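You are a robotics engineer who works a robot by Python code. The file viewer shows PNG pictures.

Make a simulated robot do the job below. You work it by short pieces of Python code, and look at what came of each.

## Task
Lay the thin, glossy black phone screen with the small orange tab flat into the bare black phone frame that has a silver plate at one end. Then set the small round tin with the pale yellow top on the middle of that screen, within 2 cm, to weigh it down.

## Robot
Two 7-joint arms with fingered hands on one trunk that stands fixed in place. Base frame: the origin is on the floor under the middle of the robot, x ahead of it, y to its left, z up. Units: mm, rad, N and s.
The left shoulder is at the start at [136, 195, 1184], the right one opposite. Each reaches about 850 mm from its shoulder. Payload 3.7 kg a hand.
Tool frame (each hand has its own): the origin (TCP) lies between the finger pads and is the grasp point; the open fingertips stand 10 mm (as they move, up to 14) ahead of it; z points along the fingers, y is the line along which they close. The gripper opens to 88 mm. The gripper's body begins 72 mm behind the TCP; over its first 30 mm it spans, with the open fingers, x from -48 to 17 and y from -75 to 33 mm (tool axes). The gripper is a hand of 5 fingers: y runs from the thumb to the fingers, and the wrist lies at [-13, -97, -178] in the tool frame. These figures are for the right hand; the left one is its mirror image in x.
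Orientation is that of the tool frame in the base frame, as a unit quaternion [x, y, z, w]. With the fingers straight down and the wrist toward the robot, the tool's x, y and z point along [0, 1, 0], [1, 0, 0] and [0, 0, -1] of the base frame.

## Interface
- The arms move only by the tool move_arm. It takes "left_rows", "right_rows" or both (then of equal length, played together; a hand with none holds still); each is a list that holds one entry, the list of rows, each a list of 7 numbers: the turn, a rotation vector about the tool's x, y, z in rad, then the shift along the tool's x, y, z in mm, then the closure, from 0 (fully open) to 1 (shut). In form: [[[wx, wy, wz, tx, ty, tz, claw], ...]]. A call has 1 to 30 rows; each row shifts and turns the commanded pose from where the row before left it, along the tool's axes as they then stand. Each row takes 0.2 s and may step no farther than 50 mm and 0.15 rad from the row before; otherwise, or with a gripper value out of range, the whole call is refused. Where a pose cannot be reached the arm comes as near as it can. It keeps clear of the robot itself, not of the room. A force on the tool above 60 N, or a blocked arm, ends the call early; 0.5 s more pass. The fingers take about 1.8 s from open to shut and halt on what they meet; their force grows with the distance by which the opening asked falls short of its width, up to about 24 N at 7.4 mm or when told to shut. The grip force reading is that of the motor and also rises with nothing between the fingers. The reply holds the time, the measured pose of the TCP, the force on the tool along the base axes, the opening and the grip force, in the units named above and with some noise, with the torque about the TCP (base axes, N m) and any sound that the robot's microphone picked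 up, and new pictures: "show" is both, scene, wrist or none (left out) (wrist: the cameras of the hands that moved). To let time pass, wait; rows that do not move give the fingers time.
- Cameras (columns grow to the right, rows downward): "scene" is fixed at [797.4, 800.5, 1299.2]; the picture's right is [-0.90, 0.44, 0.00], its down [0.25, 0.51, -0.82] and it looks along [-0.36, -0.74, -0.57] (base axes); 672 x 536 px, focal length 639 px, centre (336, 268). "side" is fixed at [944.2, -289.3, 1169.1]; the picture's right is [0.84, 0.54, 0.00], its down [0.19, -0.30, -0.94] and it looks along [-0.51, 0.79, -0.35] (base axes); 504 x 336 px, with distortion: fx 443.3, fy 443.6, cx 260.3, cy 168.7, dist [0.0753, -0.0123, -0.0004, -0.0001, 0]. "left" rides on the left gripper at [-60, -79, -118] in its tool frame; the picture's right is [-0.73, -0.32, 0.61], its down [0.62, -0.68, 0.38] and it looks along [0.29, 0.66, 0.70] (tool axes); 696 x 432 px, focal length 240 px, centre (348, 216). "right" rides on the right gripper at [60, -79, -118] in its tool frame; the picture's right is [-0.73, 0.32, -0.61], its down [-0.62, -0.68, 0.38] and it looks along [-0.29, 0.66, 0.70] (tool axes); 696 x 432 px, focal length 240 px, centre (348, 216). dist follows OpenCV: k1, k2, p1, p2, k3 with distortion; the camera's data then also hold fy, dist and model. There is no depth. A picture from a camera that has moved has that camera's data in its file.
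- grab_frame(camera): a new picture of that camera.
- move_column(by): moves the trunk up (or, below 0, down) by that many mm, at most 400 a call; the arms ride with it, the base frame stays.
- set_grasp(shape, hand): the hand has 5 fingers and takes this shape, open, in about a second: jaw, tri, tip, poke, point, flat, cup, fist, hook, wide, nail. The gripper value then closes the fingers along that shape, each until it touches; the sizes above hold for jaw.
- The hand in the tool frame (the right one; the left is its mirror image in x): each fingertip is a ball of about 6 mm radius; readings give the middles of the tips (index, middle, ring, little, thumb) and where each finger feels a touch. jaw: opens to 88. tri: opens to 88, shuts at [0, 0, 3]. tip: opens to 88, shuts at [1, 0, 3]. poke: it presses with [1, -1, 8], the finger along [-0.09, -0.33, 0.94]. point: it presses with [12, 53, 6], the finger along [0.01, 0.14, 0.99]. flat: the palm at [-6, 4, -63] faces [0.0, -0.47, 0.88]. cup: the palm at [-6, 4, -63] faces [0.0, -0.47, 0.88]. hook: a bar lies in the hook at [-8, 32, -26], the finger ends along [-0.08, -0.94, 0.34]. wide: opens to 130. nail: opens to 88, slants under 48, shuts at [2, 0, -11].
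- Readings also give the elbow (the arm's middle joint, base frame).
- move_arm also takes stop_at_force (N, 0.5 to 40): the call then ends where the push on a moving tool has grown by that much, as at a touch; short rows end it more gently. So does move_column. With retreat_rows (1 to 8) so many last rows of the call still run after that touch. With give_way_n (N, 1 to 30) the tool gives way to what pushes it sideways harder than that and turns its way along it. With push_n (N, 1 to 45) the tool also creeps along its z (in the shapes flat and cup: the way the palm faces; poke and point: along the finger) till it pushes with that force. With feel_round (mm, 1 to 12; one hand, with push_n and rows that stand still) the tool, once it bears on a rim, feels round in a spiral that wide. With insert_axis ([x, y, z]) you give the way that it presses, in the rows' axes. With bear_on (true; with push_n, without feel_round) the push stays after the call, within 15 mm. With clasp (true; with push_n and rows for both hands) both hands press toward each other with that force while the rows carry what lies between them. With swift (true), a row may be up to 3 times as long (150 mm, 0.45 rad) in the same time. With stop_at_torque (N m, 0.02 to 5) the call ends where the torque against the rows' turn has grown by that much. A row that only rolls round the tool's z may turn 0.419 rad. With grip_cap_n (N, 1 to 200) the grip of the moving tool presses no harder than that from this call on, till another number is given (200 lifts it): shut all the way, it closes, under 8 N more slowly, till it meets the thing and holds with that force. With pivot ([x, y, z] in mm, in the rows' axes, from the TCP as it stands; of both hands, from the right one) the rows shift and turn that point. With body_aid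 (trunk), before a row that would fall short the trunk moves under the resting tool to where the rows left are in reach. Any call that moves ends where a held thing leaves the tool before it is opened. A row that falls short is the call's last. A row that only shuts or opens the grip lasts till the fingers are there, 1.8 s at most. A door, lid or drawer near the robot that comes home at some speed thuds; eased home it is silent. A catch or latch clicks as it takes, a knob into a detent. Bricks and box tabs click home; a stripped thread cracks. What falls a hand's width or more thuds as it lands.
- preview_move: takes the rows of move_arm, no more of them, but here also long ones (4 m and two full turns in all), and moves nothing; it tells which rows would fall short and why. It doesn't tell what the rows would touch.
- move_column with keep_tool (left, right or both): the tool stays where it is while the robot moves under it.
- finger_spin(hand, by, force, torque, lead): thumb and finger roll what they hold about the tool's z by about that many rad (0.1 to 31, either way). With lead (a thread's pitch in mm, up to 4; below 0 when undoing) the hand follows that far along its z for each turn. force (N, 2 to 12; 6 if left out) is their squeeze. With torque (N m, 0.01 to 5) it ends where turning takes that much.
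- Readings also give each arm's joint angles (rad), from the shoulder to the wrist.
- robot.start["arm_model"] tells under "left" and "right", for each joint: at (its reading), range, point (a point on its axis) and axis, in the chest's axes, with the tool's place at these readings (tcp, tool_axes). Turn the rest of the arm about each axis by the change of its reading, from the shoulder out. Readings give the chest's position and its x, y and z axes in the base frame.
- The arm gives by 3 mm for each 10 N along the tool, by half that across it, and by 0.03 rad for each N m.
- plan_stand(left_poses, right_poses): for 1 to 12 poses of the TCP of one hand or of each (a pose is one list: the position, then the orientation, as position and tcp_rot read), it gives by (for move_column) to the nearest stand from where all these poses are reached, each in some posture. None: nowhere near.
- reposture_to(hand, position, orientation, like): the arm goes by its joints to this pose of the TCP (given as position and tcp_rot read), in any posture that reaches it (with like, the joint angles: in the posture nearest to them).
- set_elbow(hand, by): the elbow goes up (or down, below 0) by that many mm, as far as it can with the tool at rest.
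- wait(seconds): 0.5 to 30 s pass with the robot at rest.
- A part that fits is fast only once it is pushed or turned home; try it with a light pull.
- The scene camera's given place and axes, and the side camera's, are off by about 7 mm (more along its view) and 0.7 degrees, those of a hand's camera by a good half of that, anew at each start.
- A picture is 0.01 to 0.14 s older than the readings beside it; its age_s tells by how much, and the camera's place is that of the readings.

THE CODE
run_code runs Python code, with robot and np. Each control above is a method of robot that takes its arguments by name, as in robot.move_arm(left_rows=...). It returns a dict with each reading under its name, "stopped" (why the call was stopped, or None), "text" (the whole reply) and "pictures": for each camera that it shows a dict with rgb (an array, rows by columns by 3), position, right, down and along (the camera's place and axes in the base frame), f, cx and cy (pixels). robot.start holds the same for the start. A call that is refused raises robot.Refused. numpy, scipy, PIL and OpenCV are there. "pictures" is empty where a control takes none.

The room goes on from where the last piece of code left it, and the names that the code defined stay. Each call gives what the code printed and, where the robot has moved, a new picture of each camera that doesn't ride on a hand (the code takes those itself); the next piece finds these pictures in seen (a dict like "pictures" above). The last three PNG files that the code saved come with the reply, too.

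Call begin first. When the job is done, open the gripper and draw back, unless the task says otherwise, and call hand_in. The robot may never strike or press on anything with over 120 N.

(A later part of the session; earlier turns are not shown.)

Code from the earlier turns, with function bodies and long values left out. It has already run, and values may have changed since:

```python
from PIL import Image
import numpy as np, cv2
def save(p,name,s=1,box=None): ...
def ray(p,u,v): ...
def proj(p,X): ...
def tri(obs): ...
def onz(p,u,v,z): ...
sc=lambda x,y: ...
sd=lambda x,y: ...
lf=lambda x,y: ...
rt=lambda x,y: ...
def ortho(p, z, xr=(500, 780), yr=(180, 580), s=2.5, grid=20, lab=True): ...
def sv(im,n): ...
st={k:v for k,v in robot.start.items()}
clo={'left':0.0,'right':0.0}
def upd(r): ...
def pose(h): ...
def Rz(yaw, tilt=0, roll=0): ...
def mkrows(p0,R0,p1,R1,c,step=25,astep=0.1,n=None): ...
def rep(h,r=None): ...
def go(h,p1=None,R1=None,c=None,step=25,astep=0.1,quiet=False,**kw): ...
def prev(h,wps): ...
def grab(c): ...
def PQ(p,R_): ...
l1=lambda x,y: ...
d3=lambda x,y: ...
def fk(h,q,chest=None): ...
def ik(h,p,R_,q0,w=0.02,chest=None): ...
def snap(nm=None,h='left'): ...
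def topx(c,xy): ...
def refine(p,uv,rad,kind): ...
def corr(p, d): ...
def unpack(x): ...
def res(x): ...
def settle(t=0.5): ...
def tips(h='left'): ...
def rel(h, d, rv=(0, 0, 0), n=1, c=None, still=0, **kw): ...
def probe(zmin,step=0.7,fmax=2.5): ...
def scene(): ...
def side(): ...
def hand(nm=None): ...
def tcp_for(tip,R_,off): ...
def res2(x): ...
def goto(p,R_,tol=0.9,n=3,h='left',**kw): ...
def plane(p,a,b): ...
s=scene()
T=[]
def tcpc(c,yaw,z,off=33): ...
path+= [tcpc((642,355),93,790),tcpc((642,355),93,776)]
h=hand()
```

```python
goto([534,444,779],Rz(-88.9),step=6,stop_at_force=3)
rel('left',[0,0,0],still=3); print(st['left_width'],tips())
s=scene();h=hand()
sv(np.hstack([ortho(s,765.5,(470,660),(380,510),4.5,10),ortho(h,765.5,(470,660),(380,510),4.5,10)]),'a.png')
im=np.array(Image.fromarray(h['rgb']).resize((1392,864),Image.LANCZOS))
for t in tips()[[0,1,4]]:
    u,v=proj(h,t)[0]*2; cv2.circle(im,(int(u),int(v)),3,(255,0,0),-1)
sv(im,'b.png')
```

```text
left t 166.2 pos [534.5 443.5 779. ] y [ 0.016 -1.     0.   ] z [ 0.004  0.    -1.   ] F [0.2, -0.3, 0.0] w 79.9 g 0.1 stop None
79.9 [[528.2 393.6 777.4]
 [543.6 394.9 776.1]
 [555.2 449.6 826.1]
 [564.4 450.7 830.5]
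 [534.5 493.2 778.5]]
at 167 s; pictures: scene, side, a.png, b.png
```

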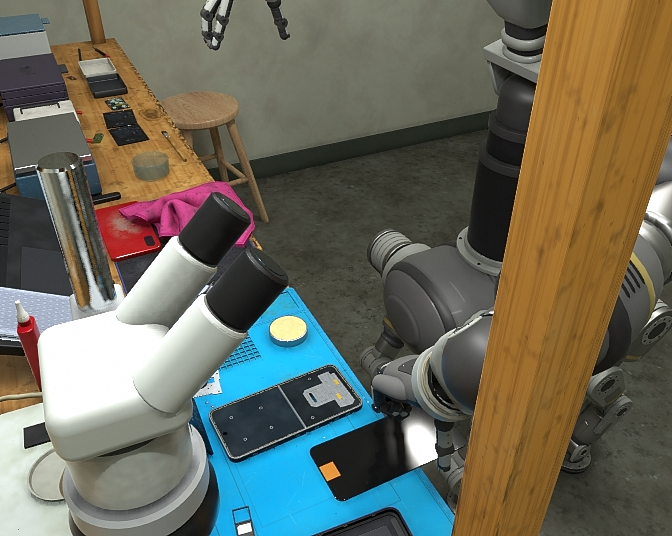

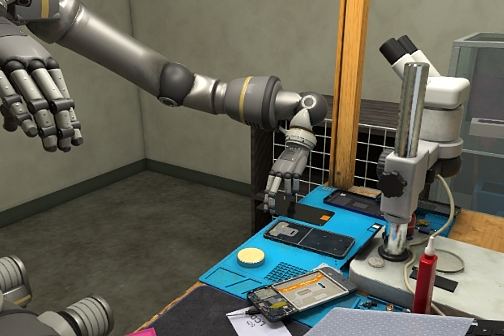

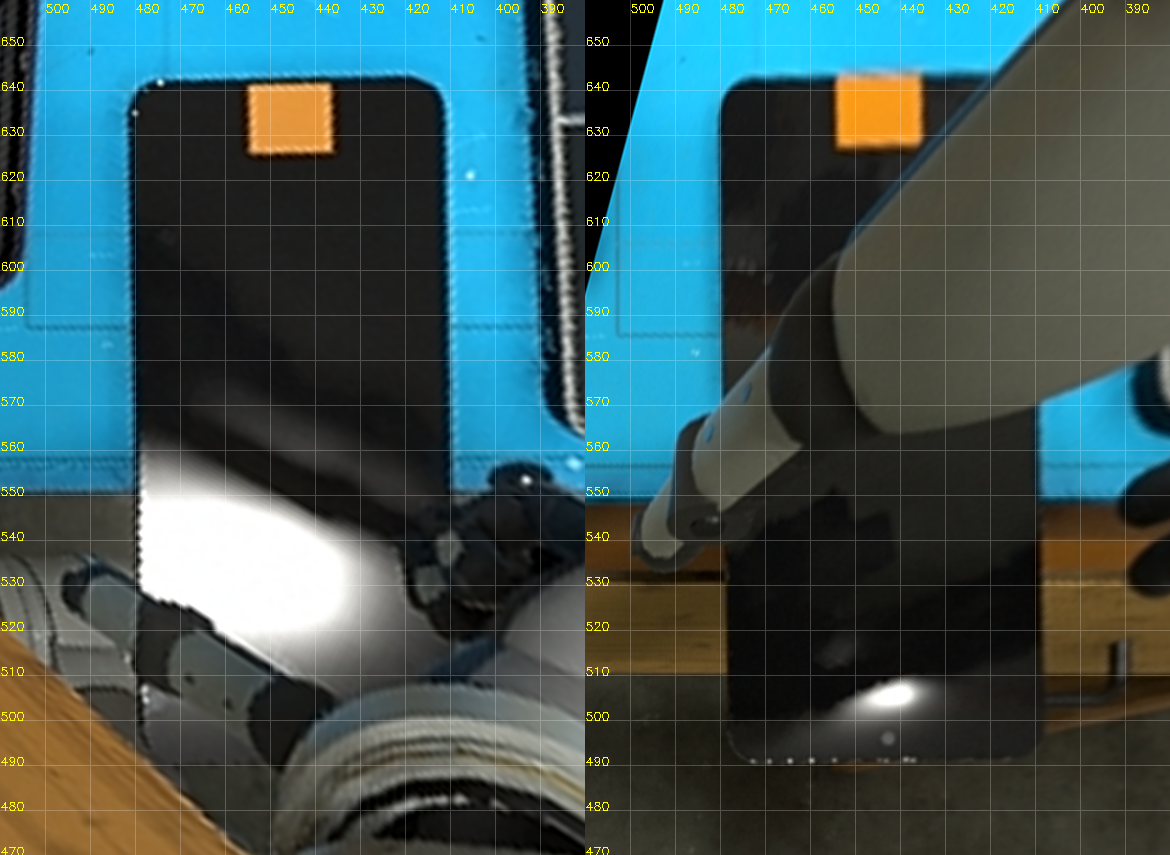

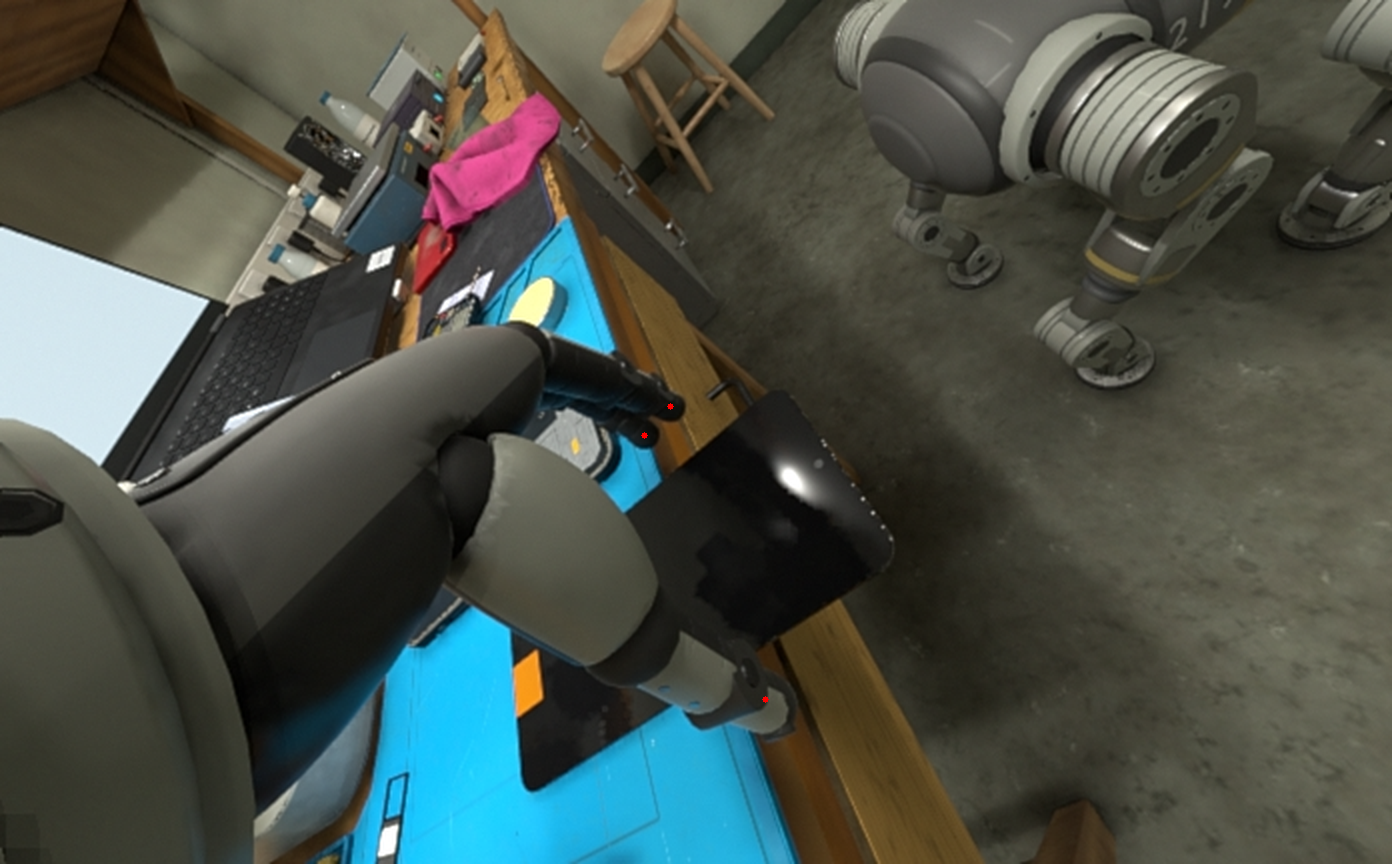

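```python
goto([532.8,444,772],Rz(-88.9),step=3,stop_at_force=2,tol=0.8)
goto([532.8,444,766.2],Rz(-88.9),step=2,stop_at_force=2,tol=0.7,n=5)
rel('left',[0,0,0],c=1-76/88,still=3,grip_cap_n=4); rep('left'); print(tips(),st['left_mean force'],'left_touch:' in st['text'])
h=hand(); save(h,'a.png',4,(270,140,500,410)); save(side(),'b.png',8,(245,150,365,250))
```

```text
left t 171.0 pos [533.1 443.8 772.7] y [ 0.018 -1.     0.   ] z [ 0.002  0.    -1.   ] F [-0.8, 0.2, -0.5] w 79.9 g 0.1 stop None
left t 175.1 pos [534.  443.6 768. ] y [ 0.018 -1.    -0.002] z [ 0.002  0.002 -1.   ] F [-0.2, -0.2, -0.3] w 79.9 g 0.0 stop None
left t 176.1 pos [533.8 443.6 767.8] y [ 0.018 -1.     0.   ] z [ 0.002  0.    -1.   ] F [1.0, 0.4, -0.9] w 76.7 g 0.1 stop None
[[528.4 399.2 764.5]
 [542.2 398.7 764.2]
 [554.6 449.9 814.9]
 [563.8 450.9 819.4]
 [532.7 488.8 764.7]] [-0.09, -0.22, -0.05] False
at 176 s; pictures: scene, side, a.png, b.png
```

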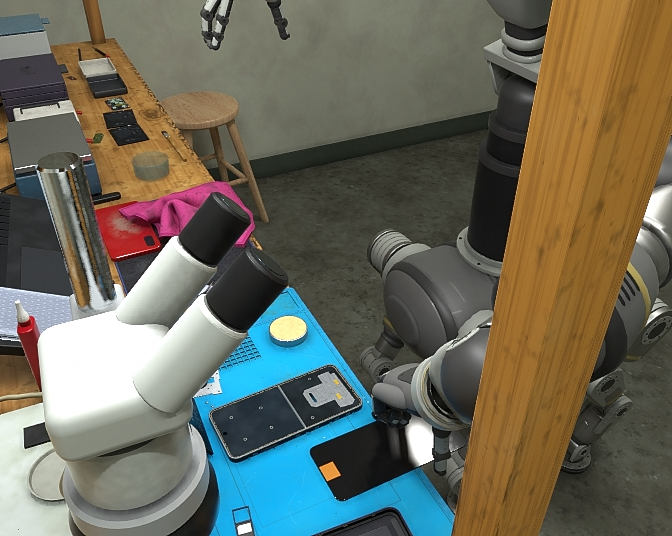

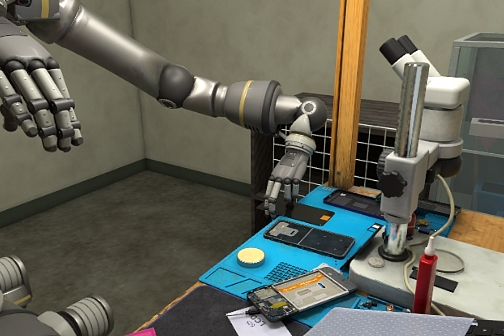

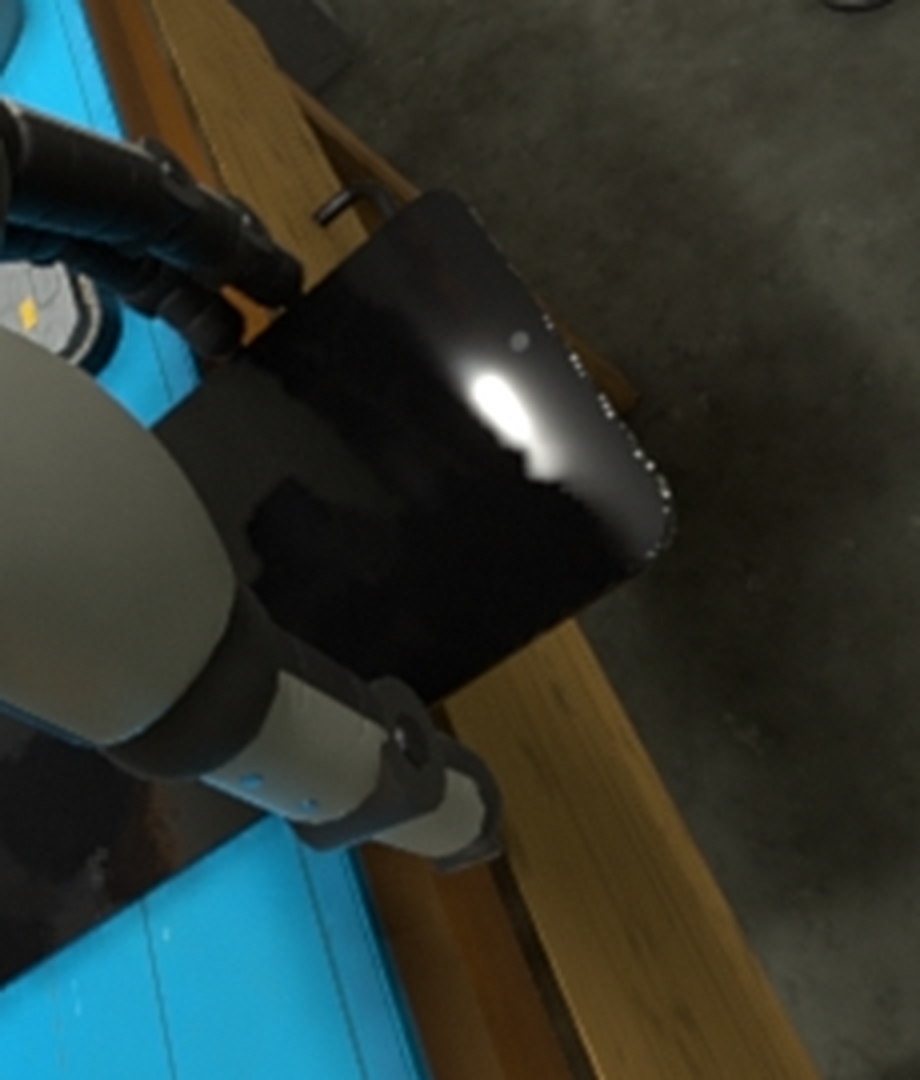

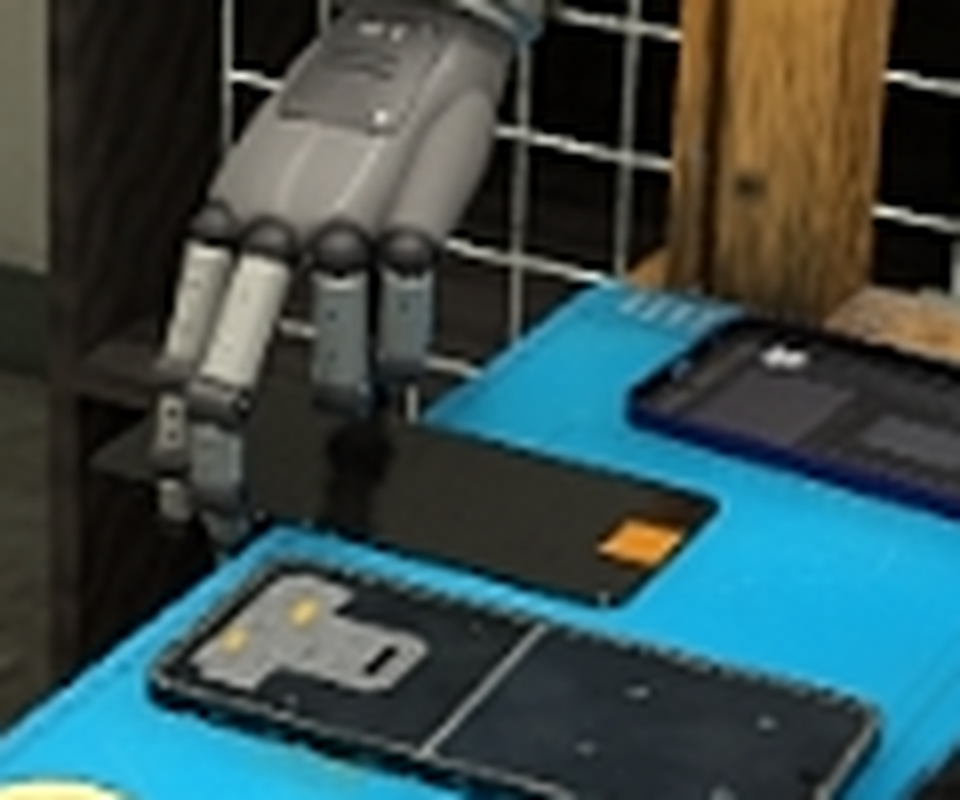

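```python
def fine(p,tol,gain=0.6,n=10,R_=None):
    p=np.array(p,float);tol=np.array(tol,float)
    for i in range(n):
        p0,R0=pose('left'); e=p-p0
        rv=np.zeros(3) if R_ is None else (R_*R0.inv()).as_rotvec()
        if np.all(np.abs(e)<=tol) and np.linalg.norm(rv)<0.006: return True
        rel('left',gain*e,gain*rv,n=1,still=2)
    return False
print(fine([533.2,444,766.2],[1.0,1.0,0.5])); rep('left')
def tch():
    return st.get('left_touch') if 'left_touch:' in st['text'] else None
if 765.3<pose('left')[0][2]<767:
    for w in(71,66):
        rel('left',[0,0,0],c=1-w/88,still=4,grip_cap_n=4); rep('left'); print(st['left_fingertips'],st['left_mean force'],tch())
h=hand(); save(h,'a.png',4,(230,140,500,410)); save(side(),'b.png',8,(245,150,365,250))
```

```text
True
left t 176.8 pos [534.  444.3 765.9] y [ 0.018 -1.     0.   ] z [ 0.002  0.    -1.   ] F [0.7, 0.0, -0.1] w 76.7 g 0.1 stop None
left t 178.2 pos [534.  444.3 765.9] y [ 0.018 -1.     0.   ] z [ 0.002  0.    -1.   ] F [-0.2, 0.7, -0.2] w 72.0 g 0.1 stop None
[[-7.9, 41.4, 2.9], [7.6, 41.3, 3.0], [21.2, -6.1, -46.0], [30.6, -7.2, -50.9], [-0.7, -42.3, 3.0]] [0.09, 0.14, -0.05] None
left t 179.8 pos [534.  444.2 765.9] y [ 0.018 -1.     0.   ] z [ 0.002  0.    -1.   ] F [-0.6, -0.4, 0.2] w 69.4 g 3.8 stop None
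[[-8.1, 37.5, 4.3], [7.7, 39.3, 2.5], [21.3, -4.3, -51.4], [31.0, -5.3, -56.1], [-0.3, -40.2, 3.2]] [-0.34, -0.1, -0.06] [[-6.4, 33.2, 2.8], [7.7, 33.9, 3.0], None, None, [1.0, -35.6, 1.6]]
at 180 s; pictures: scene, side, a.png, b.png
```

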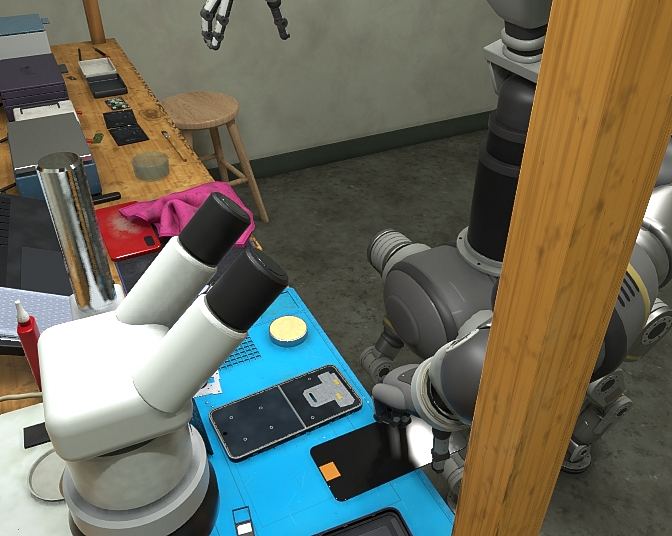

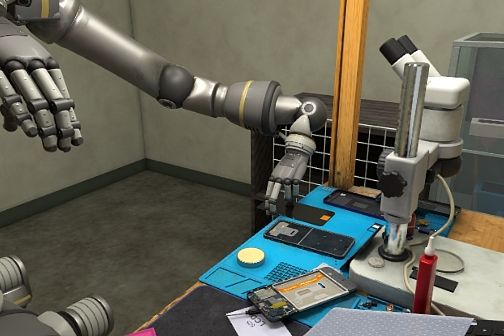

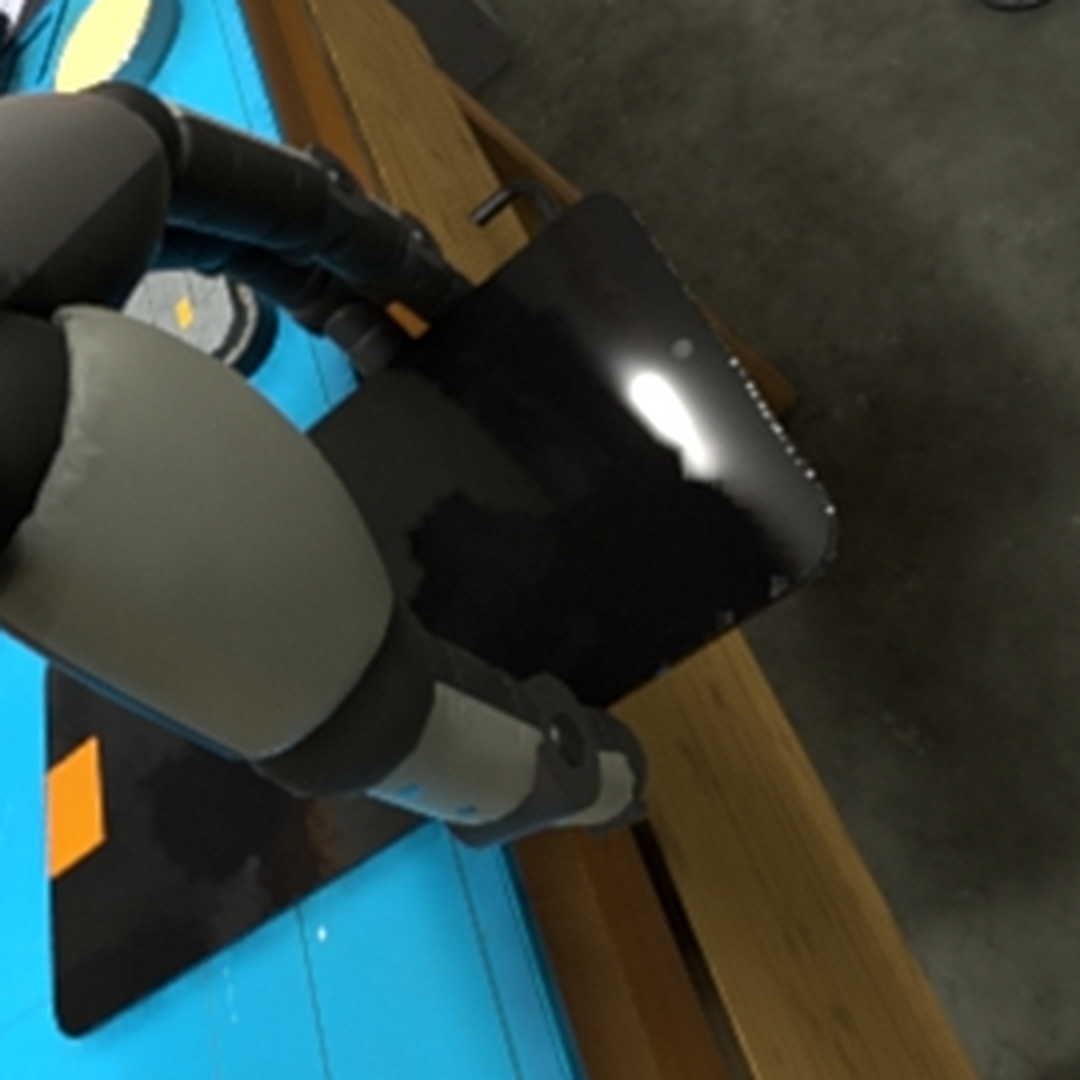

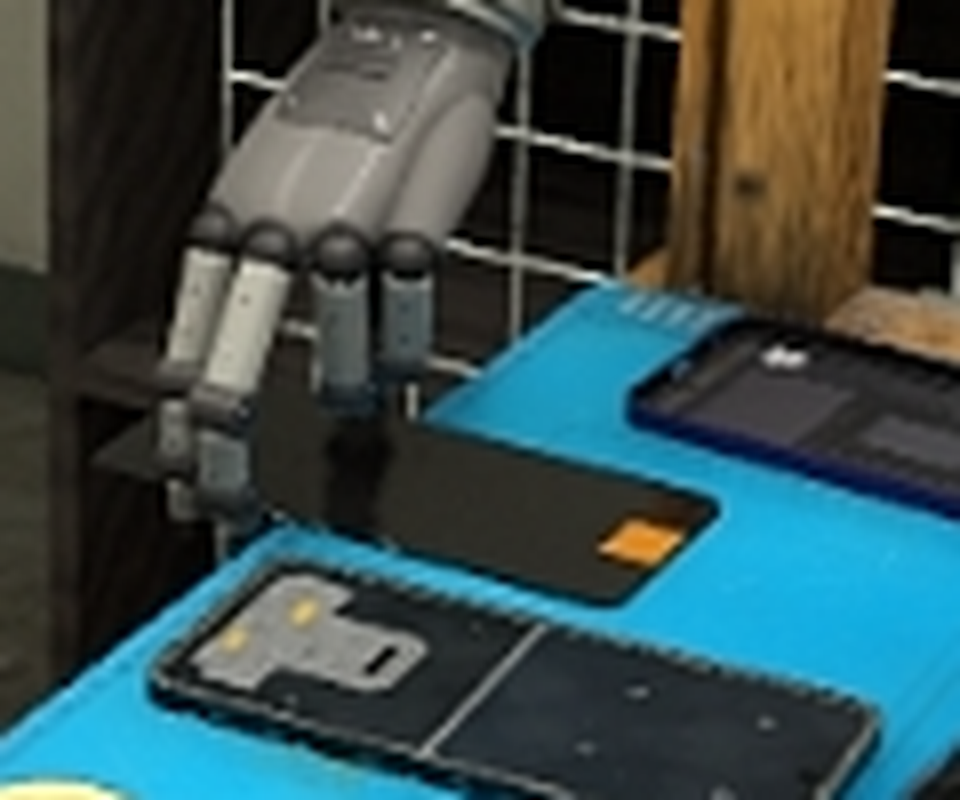

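```python
rel('left',[0,0,0],c=1-62/88,still=5,grip_cap_n=8); rep('left'); print(st['left_fingertips'],st['left_mean force'],tch())
rel('left',[0,0,0],c=1-58/88,still=5,grip_cap_n=12); rep('left'); print(st['left_fingertips'],st['left_mean force'],tch())
H0=hand()
ok=66<st['left_width']<72
if ok:
    rel('left',[0,0,4],n=4,still=4); rep('left'); print(st['left_fingertips'],st['left_mean force'],tch())
h=hand(); 
a=Image.fromarray(H0['rgb']).crop((230,140,500,410)).resize((675,675),Image.LANCZOS);b=Image.fromarray(h['rgb']).crop((230,140,500,410)).resize((675,675),Image.LANCZOS)
sv(np.hstack([np.array(a),np.array(b)]),'a.png'); save(side(),'b.png',8,(245,150,365,250))
```

```text
left t 181.2 pos [534.  444.3 765.8] y [ 0.018 -1.    -0.002] z [-0.     0.002 -1.   ] F [-0.1, 0.8, 0.4] w 66.1 g 8.4 stop None
[[-7.1, 37.8, 3.6], [8.2, 37.9, 4.5], [21.3, -3.1, -53.9], [31.7, -4.5, -58.8], [0.3, -39.4, 2.6]] [0.02, 0.1, -0.16] [[-7.5, 34.9, 0.7], [8.1, 34.9, 0.9], None, None, [-0.3, -35.1, 1.0]]
left t 182.9 pos [534.  444.3 765.8] y [ 0.018 -1.    -0.002] z [ 0.002  0.002 -1.   ] F [-0.6, -0.1, -0.4] w 61.5 g 4.6 stop None
[[-7.5, 37.0, 3.3], [7.5, 34.0, 3.0], [21.2, -4.8, -53.2], [30.9, -4.7, -58.0], [0.0, -38.1, 2.8]] [-0.1, -0.13, -0.14] [[-8.1, 37.1, -8.7], [8.4, 36.1, -7.7], None, None, [0.1, -33.0, 1.2]]
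at 183 s; pictures: scene, side, a.png, b.png
```

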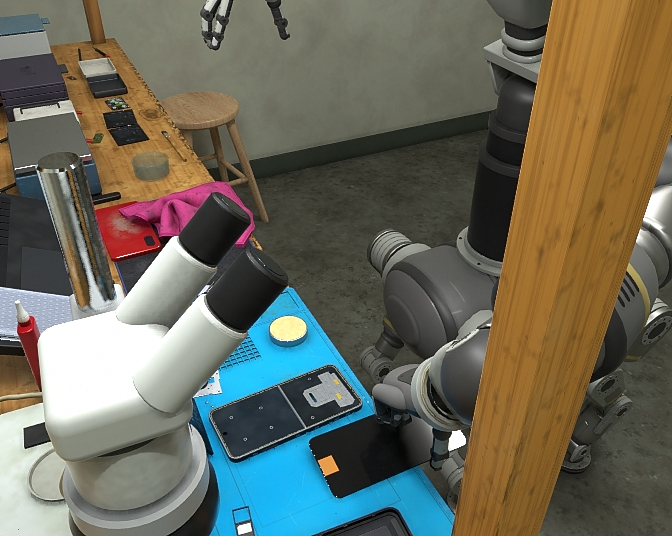

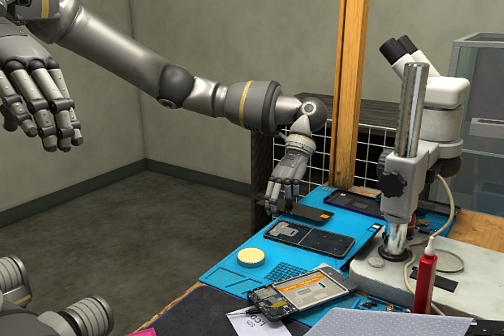

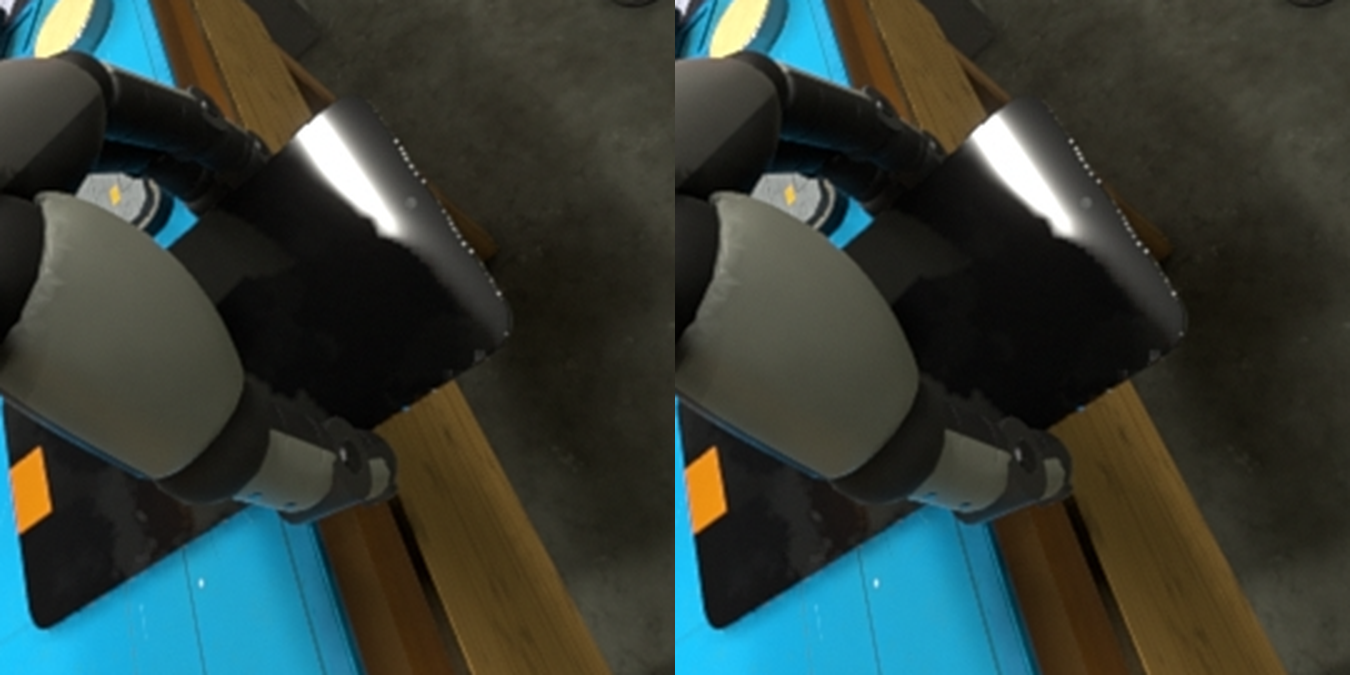

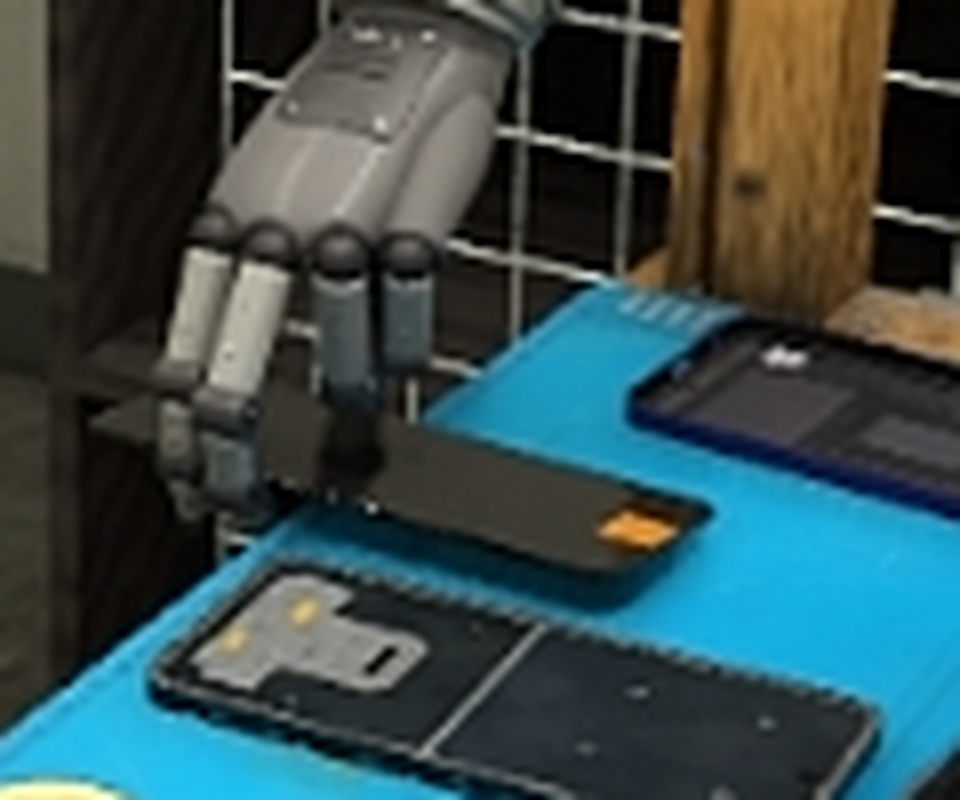

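```python
def ramp(w0,w1,n,still=2,**kw):
    rows=[[0,0,0,0,0,0,float(1-w/88)] for w in np.linspace(w0,w1,n+1)[1:]]; rows+=[rows[-1]]*still
    clo['left']=rows[-1][-1]
    return upd(robot.move_arm(left_rows=[rows],**kw))
ramp(58,68,3,still=2); rep('left'); print(st['left_fingertips'],tch())
ramp(68,72,1,still=3); rep('left'); print(st['left_fingertips'],tch())
ramp(72,78,1,still=3); rep('left'); print(st['left_fingertips'],tch())
s=scene();h=hand()
sv(np.hstack([ortho(s,765.5,(470,660),(380,510),4.5,10),ortho(h,765.5,(470,660),(380,510),4.5,10)]),'a.png')
```

```text
left t 184.4 pos [534.  444.3 765.8] y [ 0.018 -1.    -0.002] z [ 0.002  0.002 -1.   ] F [0.4, 0.1, 0.2] w 67.0 g 0.1 stop None
[[-7.0, 41.7, 3.4], [6.9, 38.4, 2.4], [21.2, -4.8, -53.2], [30.9, -4.7, -58.0], [0.4, -40.3, 3.3]] [None, None, None, None, [-0.5, -34.0, 1.7]]
left t 185.5 pos [534.  444.2 765.8] y [ 0.018 -1.    -0.002] z [ 0.002  0.002 -1.   ] F [0.3, 0.0, -0.6] w 69.6 g 0.1 stop None
[[-7.2, 43.1, 3.2], [6.8, 38.8, 2.4], [21.2, -4.8, -53.2], [30.9, -4.7, -58.0], [1.0, -40.5, 3.7]] None
left t 187.0 pos [534.  444.3 765.9] y [ 0.018 -1.     0.   ] z [ 0.002  0.    -1.   ] F [0.1, -0.3, -0.5] w 77.2 g 0.2 stop None
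[[-7.1, 43.8, 3.5], [6.9, 45.0, 3.6], [21.4, -5.4, -47.1], [29.9, -6.4, -52.3], [-0.3, -45.5, 3.2]] None
at 187 s; pictures: scene, side, a.png
```

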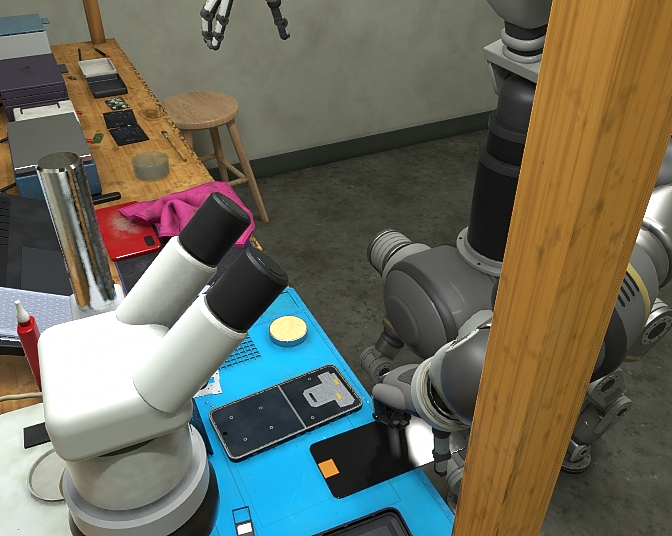

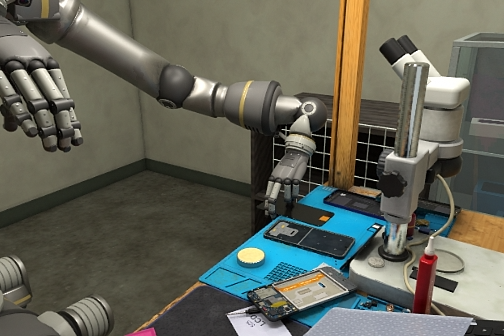

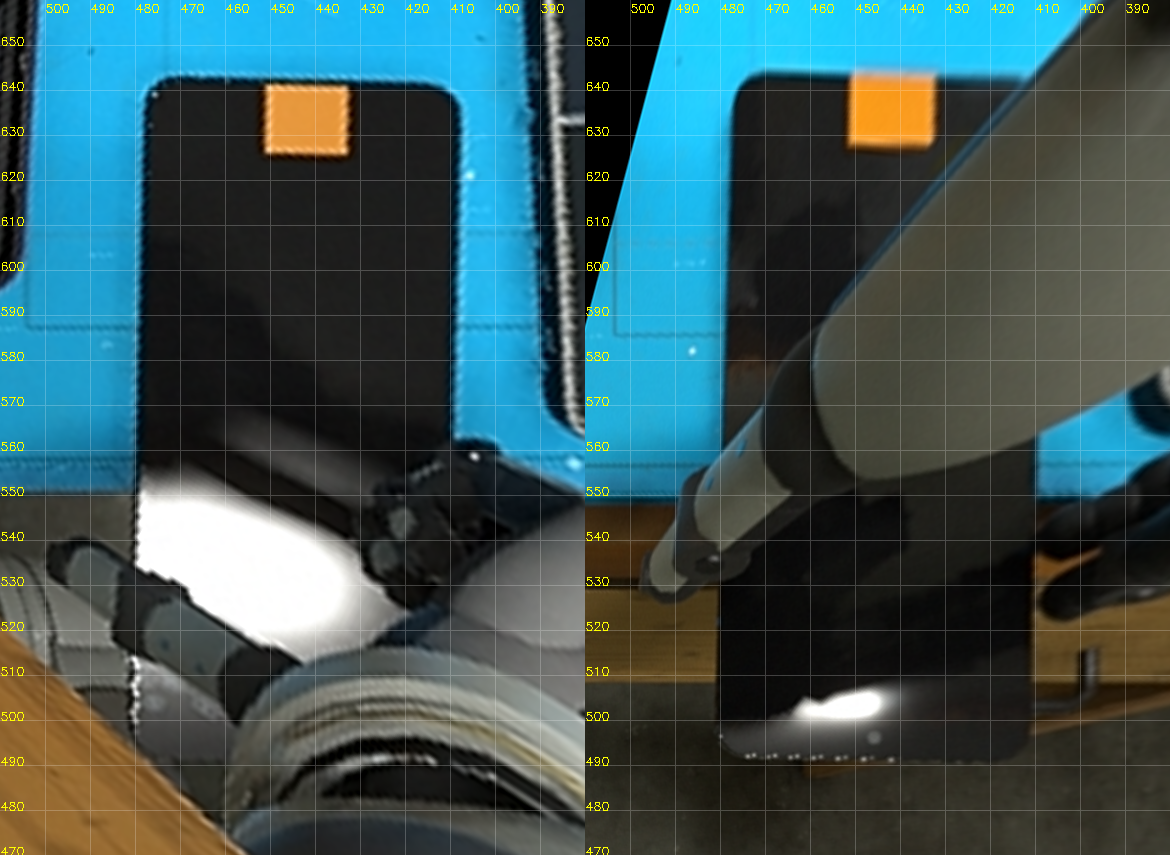

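```python
print(fine([534,445.4,767.5],[0.9,0.9,0.35],n=15,R_=Rz(-90.5))); rep('left')
if 767.0<pose('left')[0][2]<768:
    rel('left',[0,0,0],c=1-66/88,still=6,grip_cap_n=4); rep('left'); print(st['left_fingertips'],st['left_mean force'],tch())
    rel('left',[0,0,0],c=1-60/88,still=6,grip_cap_n=7); rep('left'); print(st['left_fingertips'],st['left_mean force'],tch())
    for i in range(3):
        settle(); print(st['left_width'],st['left_grasp_force'],st['left_fingertips'][:2],st['left_fingertips'][4],tch())
H0=hand(); save(H0,'a.png',4,(230,140,500,410)); save(side(),'b.png',8,(245,150,365,250))
```

```text
True
left t 193.4 pos [534.1 445.7 767.2] y [-0.006 -1.     0.002] z [-0.    -0.002 -1.   ] F [-0.1, -0.3, 0.5] w 77.2 g 0.0 stop None
left t 195.3 pos [534.8 445.4 767.1] y [-0.006 -1.     0.002] z [-0.    -0.002 -1.   ] F [0.1, -0.9, -0.1] w 68.9 g 4.2 stop None
[[-7.1, 38.9, 2.9], [6.4, 38.8, 2.3], [20.9, -4.9, -52.0], [29.8, -5.7, -57.2], [-0.4, -40.8, 2.8]] [-0.09, 0.02, 0.0] [[-6.8, 33.8, 2.8], [6.9, 35.4, 2.8], None, None, [0.0, -36.2, 2.2]]
left t 196.9 pos [534.8 445.4 767.1] y [-0.006 -1.     0.002] z [-0.    -0.002 -1.   ] F [0.2, 0.1, 0.1] w 68.9 g 7.1 stop None
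[[-6.6, 37.6, 2.6], [6.4, 38.8, 2.3], [21.5, -2.6, -54.5], [32.1, -4.9, -59.9], [-0.1, -39.9, 3.1]] [0.05, 0.05, -0.02] [[-7.4, 34.2, 3.0], [6.9, 34.8, 3.2], None, None, [-0.6, -36.2, 2.1]]
68.9 6.7 [[-6.6, 37.6, 2.6], [6.4, 38.8, 2.3]] [-0.1, -39.9, 3.1] [[-7.2, 33.8, 3.0], [6.7, 34.6, 3.6], None, None, [-0.3, -35.7, 1.9]]
68.9 7.1 [[-6.6, 37.6, 2.6], [8.1, 39.1, 3.1]] [-0.1, -39.9, 3.1] [[-7.1, 33.6, 2.9], [8.0, 34.7, 3.2], None, None, [0.1, -35.9, 1.4]]
68.9 7.3 [[-6.6, 37.6, 2.6], [8.1, 39.1, 3.1]] [-0.1, -39.9, 3.1] [[-7.3, 34.1, 2.8], [7.5, 35.6, 3.1], None, None, [-0.9, -36.3, 2.4]]
at 198 s; pictures: scene, side, a.png, b.png
```

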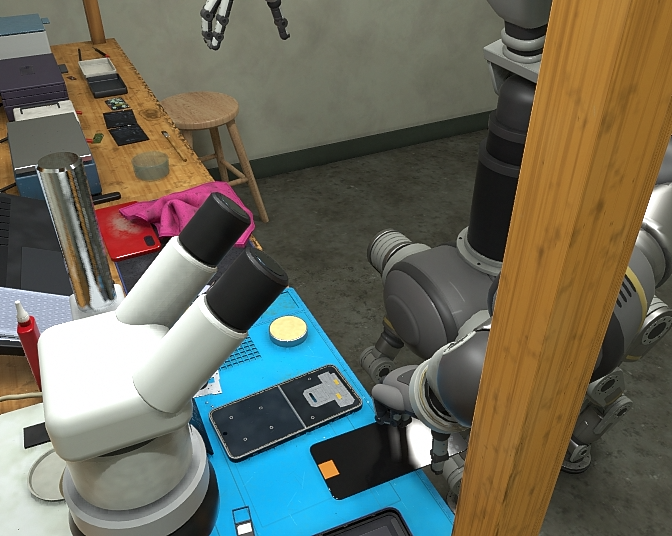

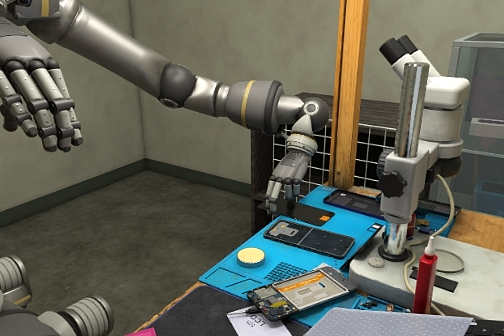

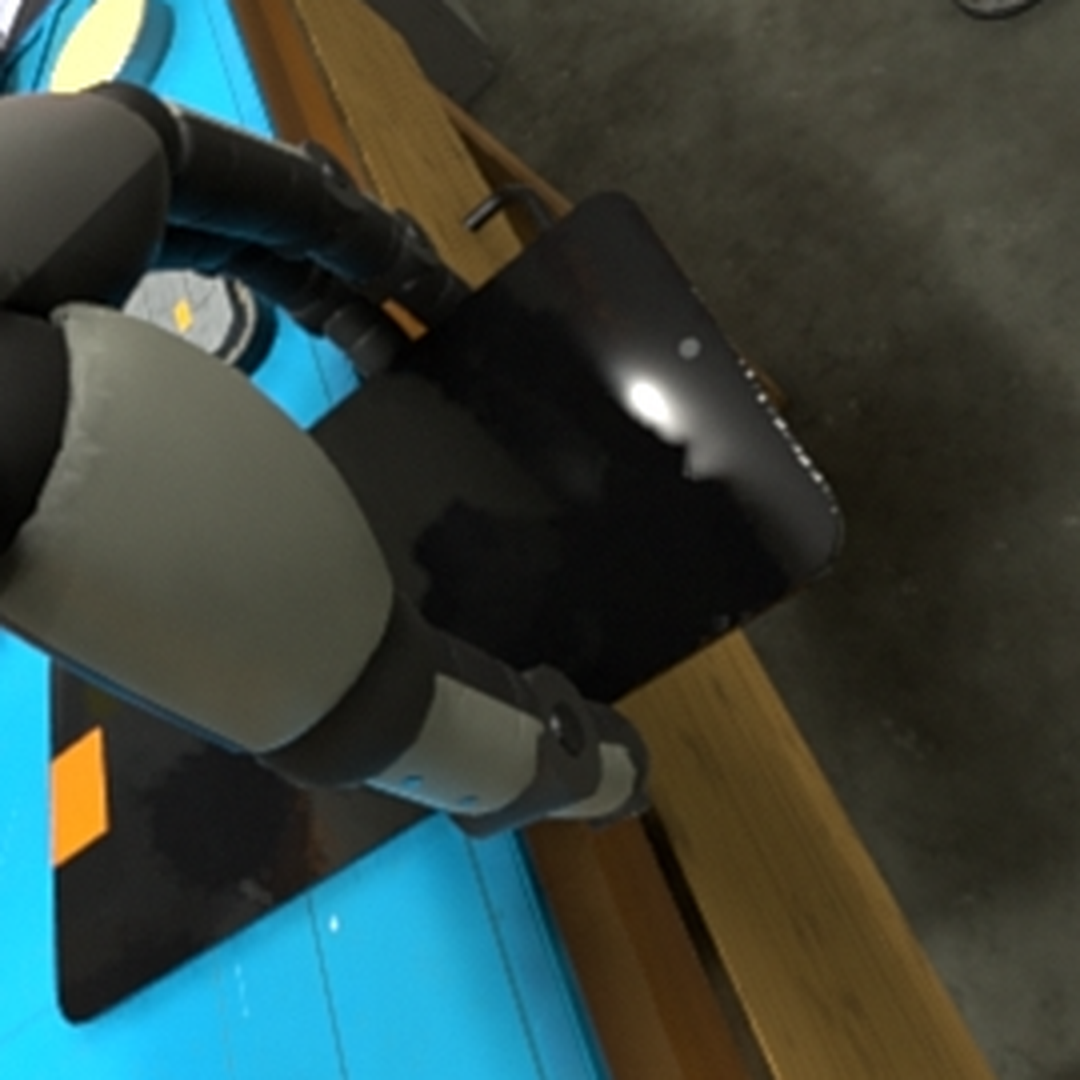

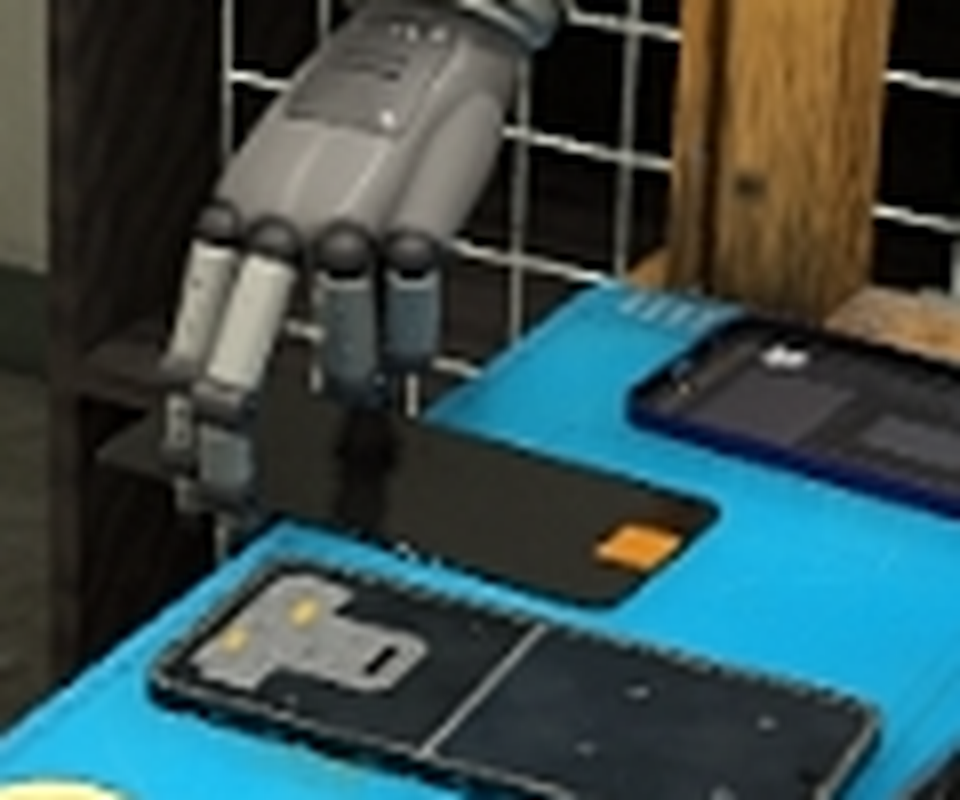

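```python
def marks(h,tab0=(250,339),dot0=(402,227)):
    im=np.asarray(h['rgb']).astype(float)
    o=(im[...,0]-im[...,2]); m=(o>120)&(im[...,0]>170)
    n,lab,stt,cen=cv2.connectedComponentsWithStats(m.astype(np.uint8))
    k=min(range(1,n),key=lambda i:np.hypot(*(cen[i]-tab0))+(1000 if stt[i,4]<100 else 0))
    tab=refine(h,cen[k]+0.5,24,'o'); dot=refine(h,dot0,6,'b')
    return np.round(tab,2),np.round(dot,2)
def status():
    h=hand(); t=tch()
    print('pos',pose('left')[0],'w',st['left_width'],'g',st['left_grasp_force'],'F',st.get('left_mean force'),'touch',t and [t[0],t[1],t[4]],'marks',marks(h),st['stopped']); return h
print(marks(H0))
rel('left',[0,0,0],c=1-60/88,still=5,grip_cap_n=9); h=status()
if st['left_width']>66.5:
    rel('left',[0,0,4],n=4,still=4); h=status()
    settle(2); h=status()
save(h,'a.png',4,(230,140,500,410)); save(side(),'b.png',8,(245,150,365,250))
```

```text
(array([254.44, 338.97]), array([401.49, 228.49]))
pos [534.8 445.4 767.1] w 67.8 g 8.5 F [0.08, 0.08, 0.0] touch [[-7.1, 34.3, 3.8], [8.3, 35.3, 3.5], [-0.3, -34.7, 2.0]] marks (array([254.3, 338.8]), array([401.83, 227.16])) None
pos [534.3 444.5 770. ] w 67.8 g 9.0 F [0.21, -0.1, -0.11] touch [[-6.6, 33.8, 4.1], [8.2, 34.9, 3.2], [-0.4, -36.1, 1.9]] marks (array([258.75, 338.68]), array([401.29, 235.48])) None
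pos [534.3 444.5 770. ] w 67.8 g 8.7 F [-0.09, 0.04, -0.06] touch [[-7.9, 33.9, 4.6], [7.7, 35.2, 3.1], [0.6, -35.2, 2.6]] marks (array([258.81, 338.74]), array([401.32, 235.7 ])) None
at 203 s; pictures: scene, side, a.png, b.png
```

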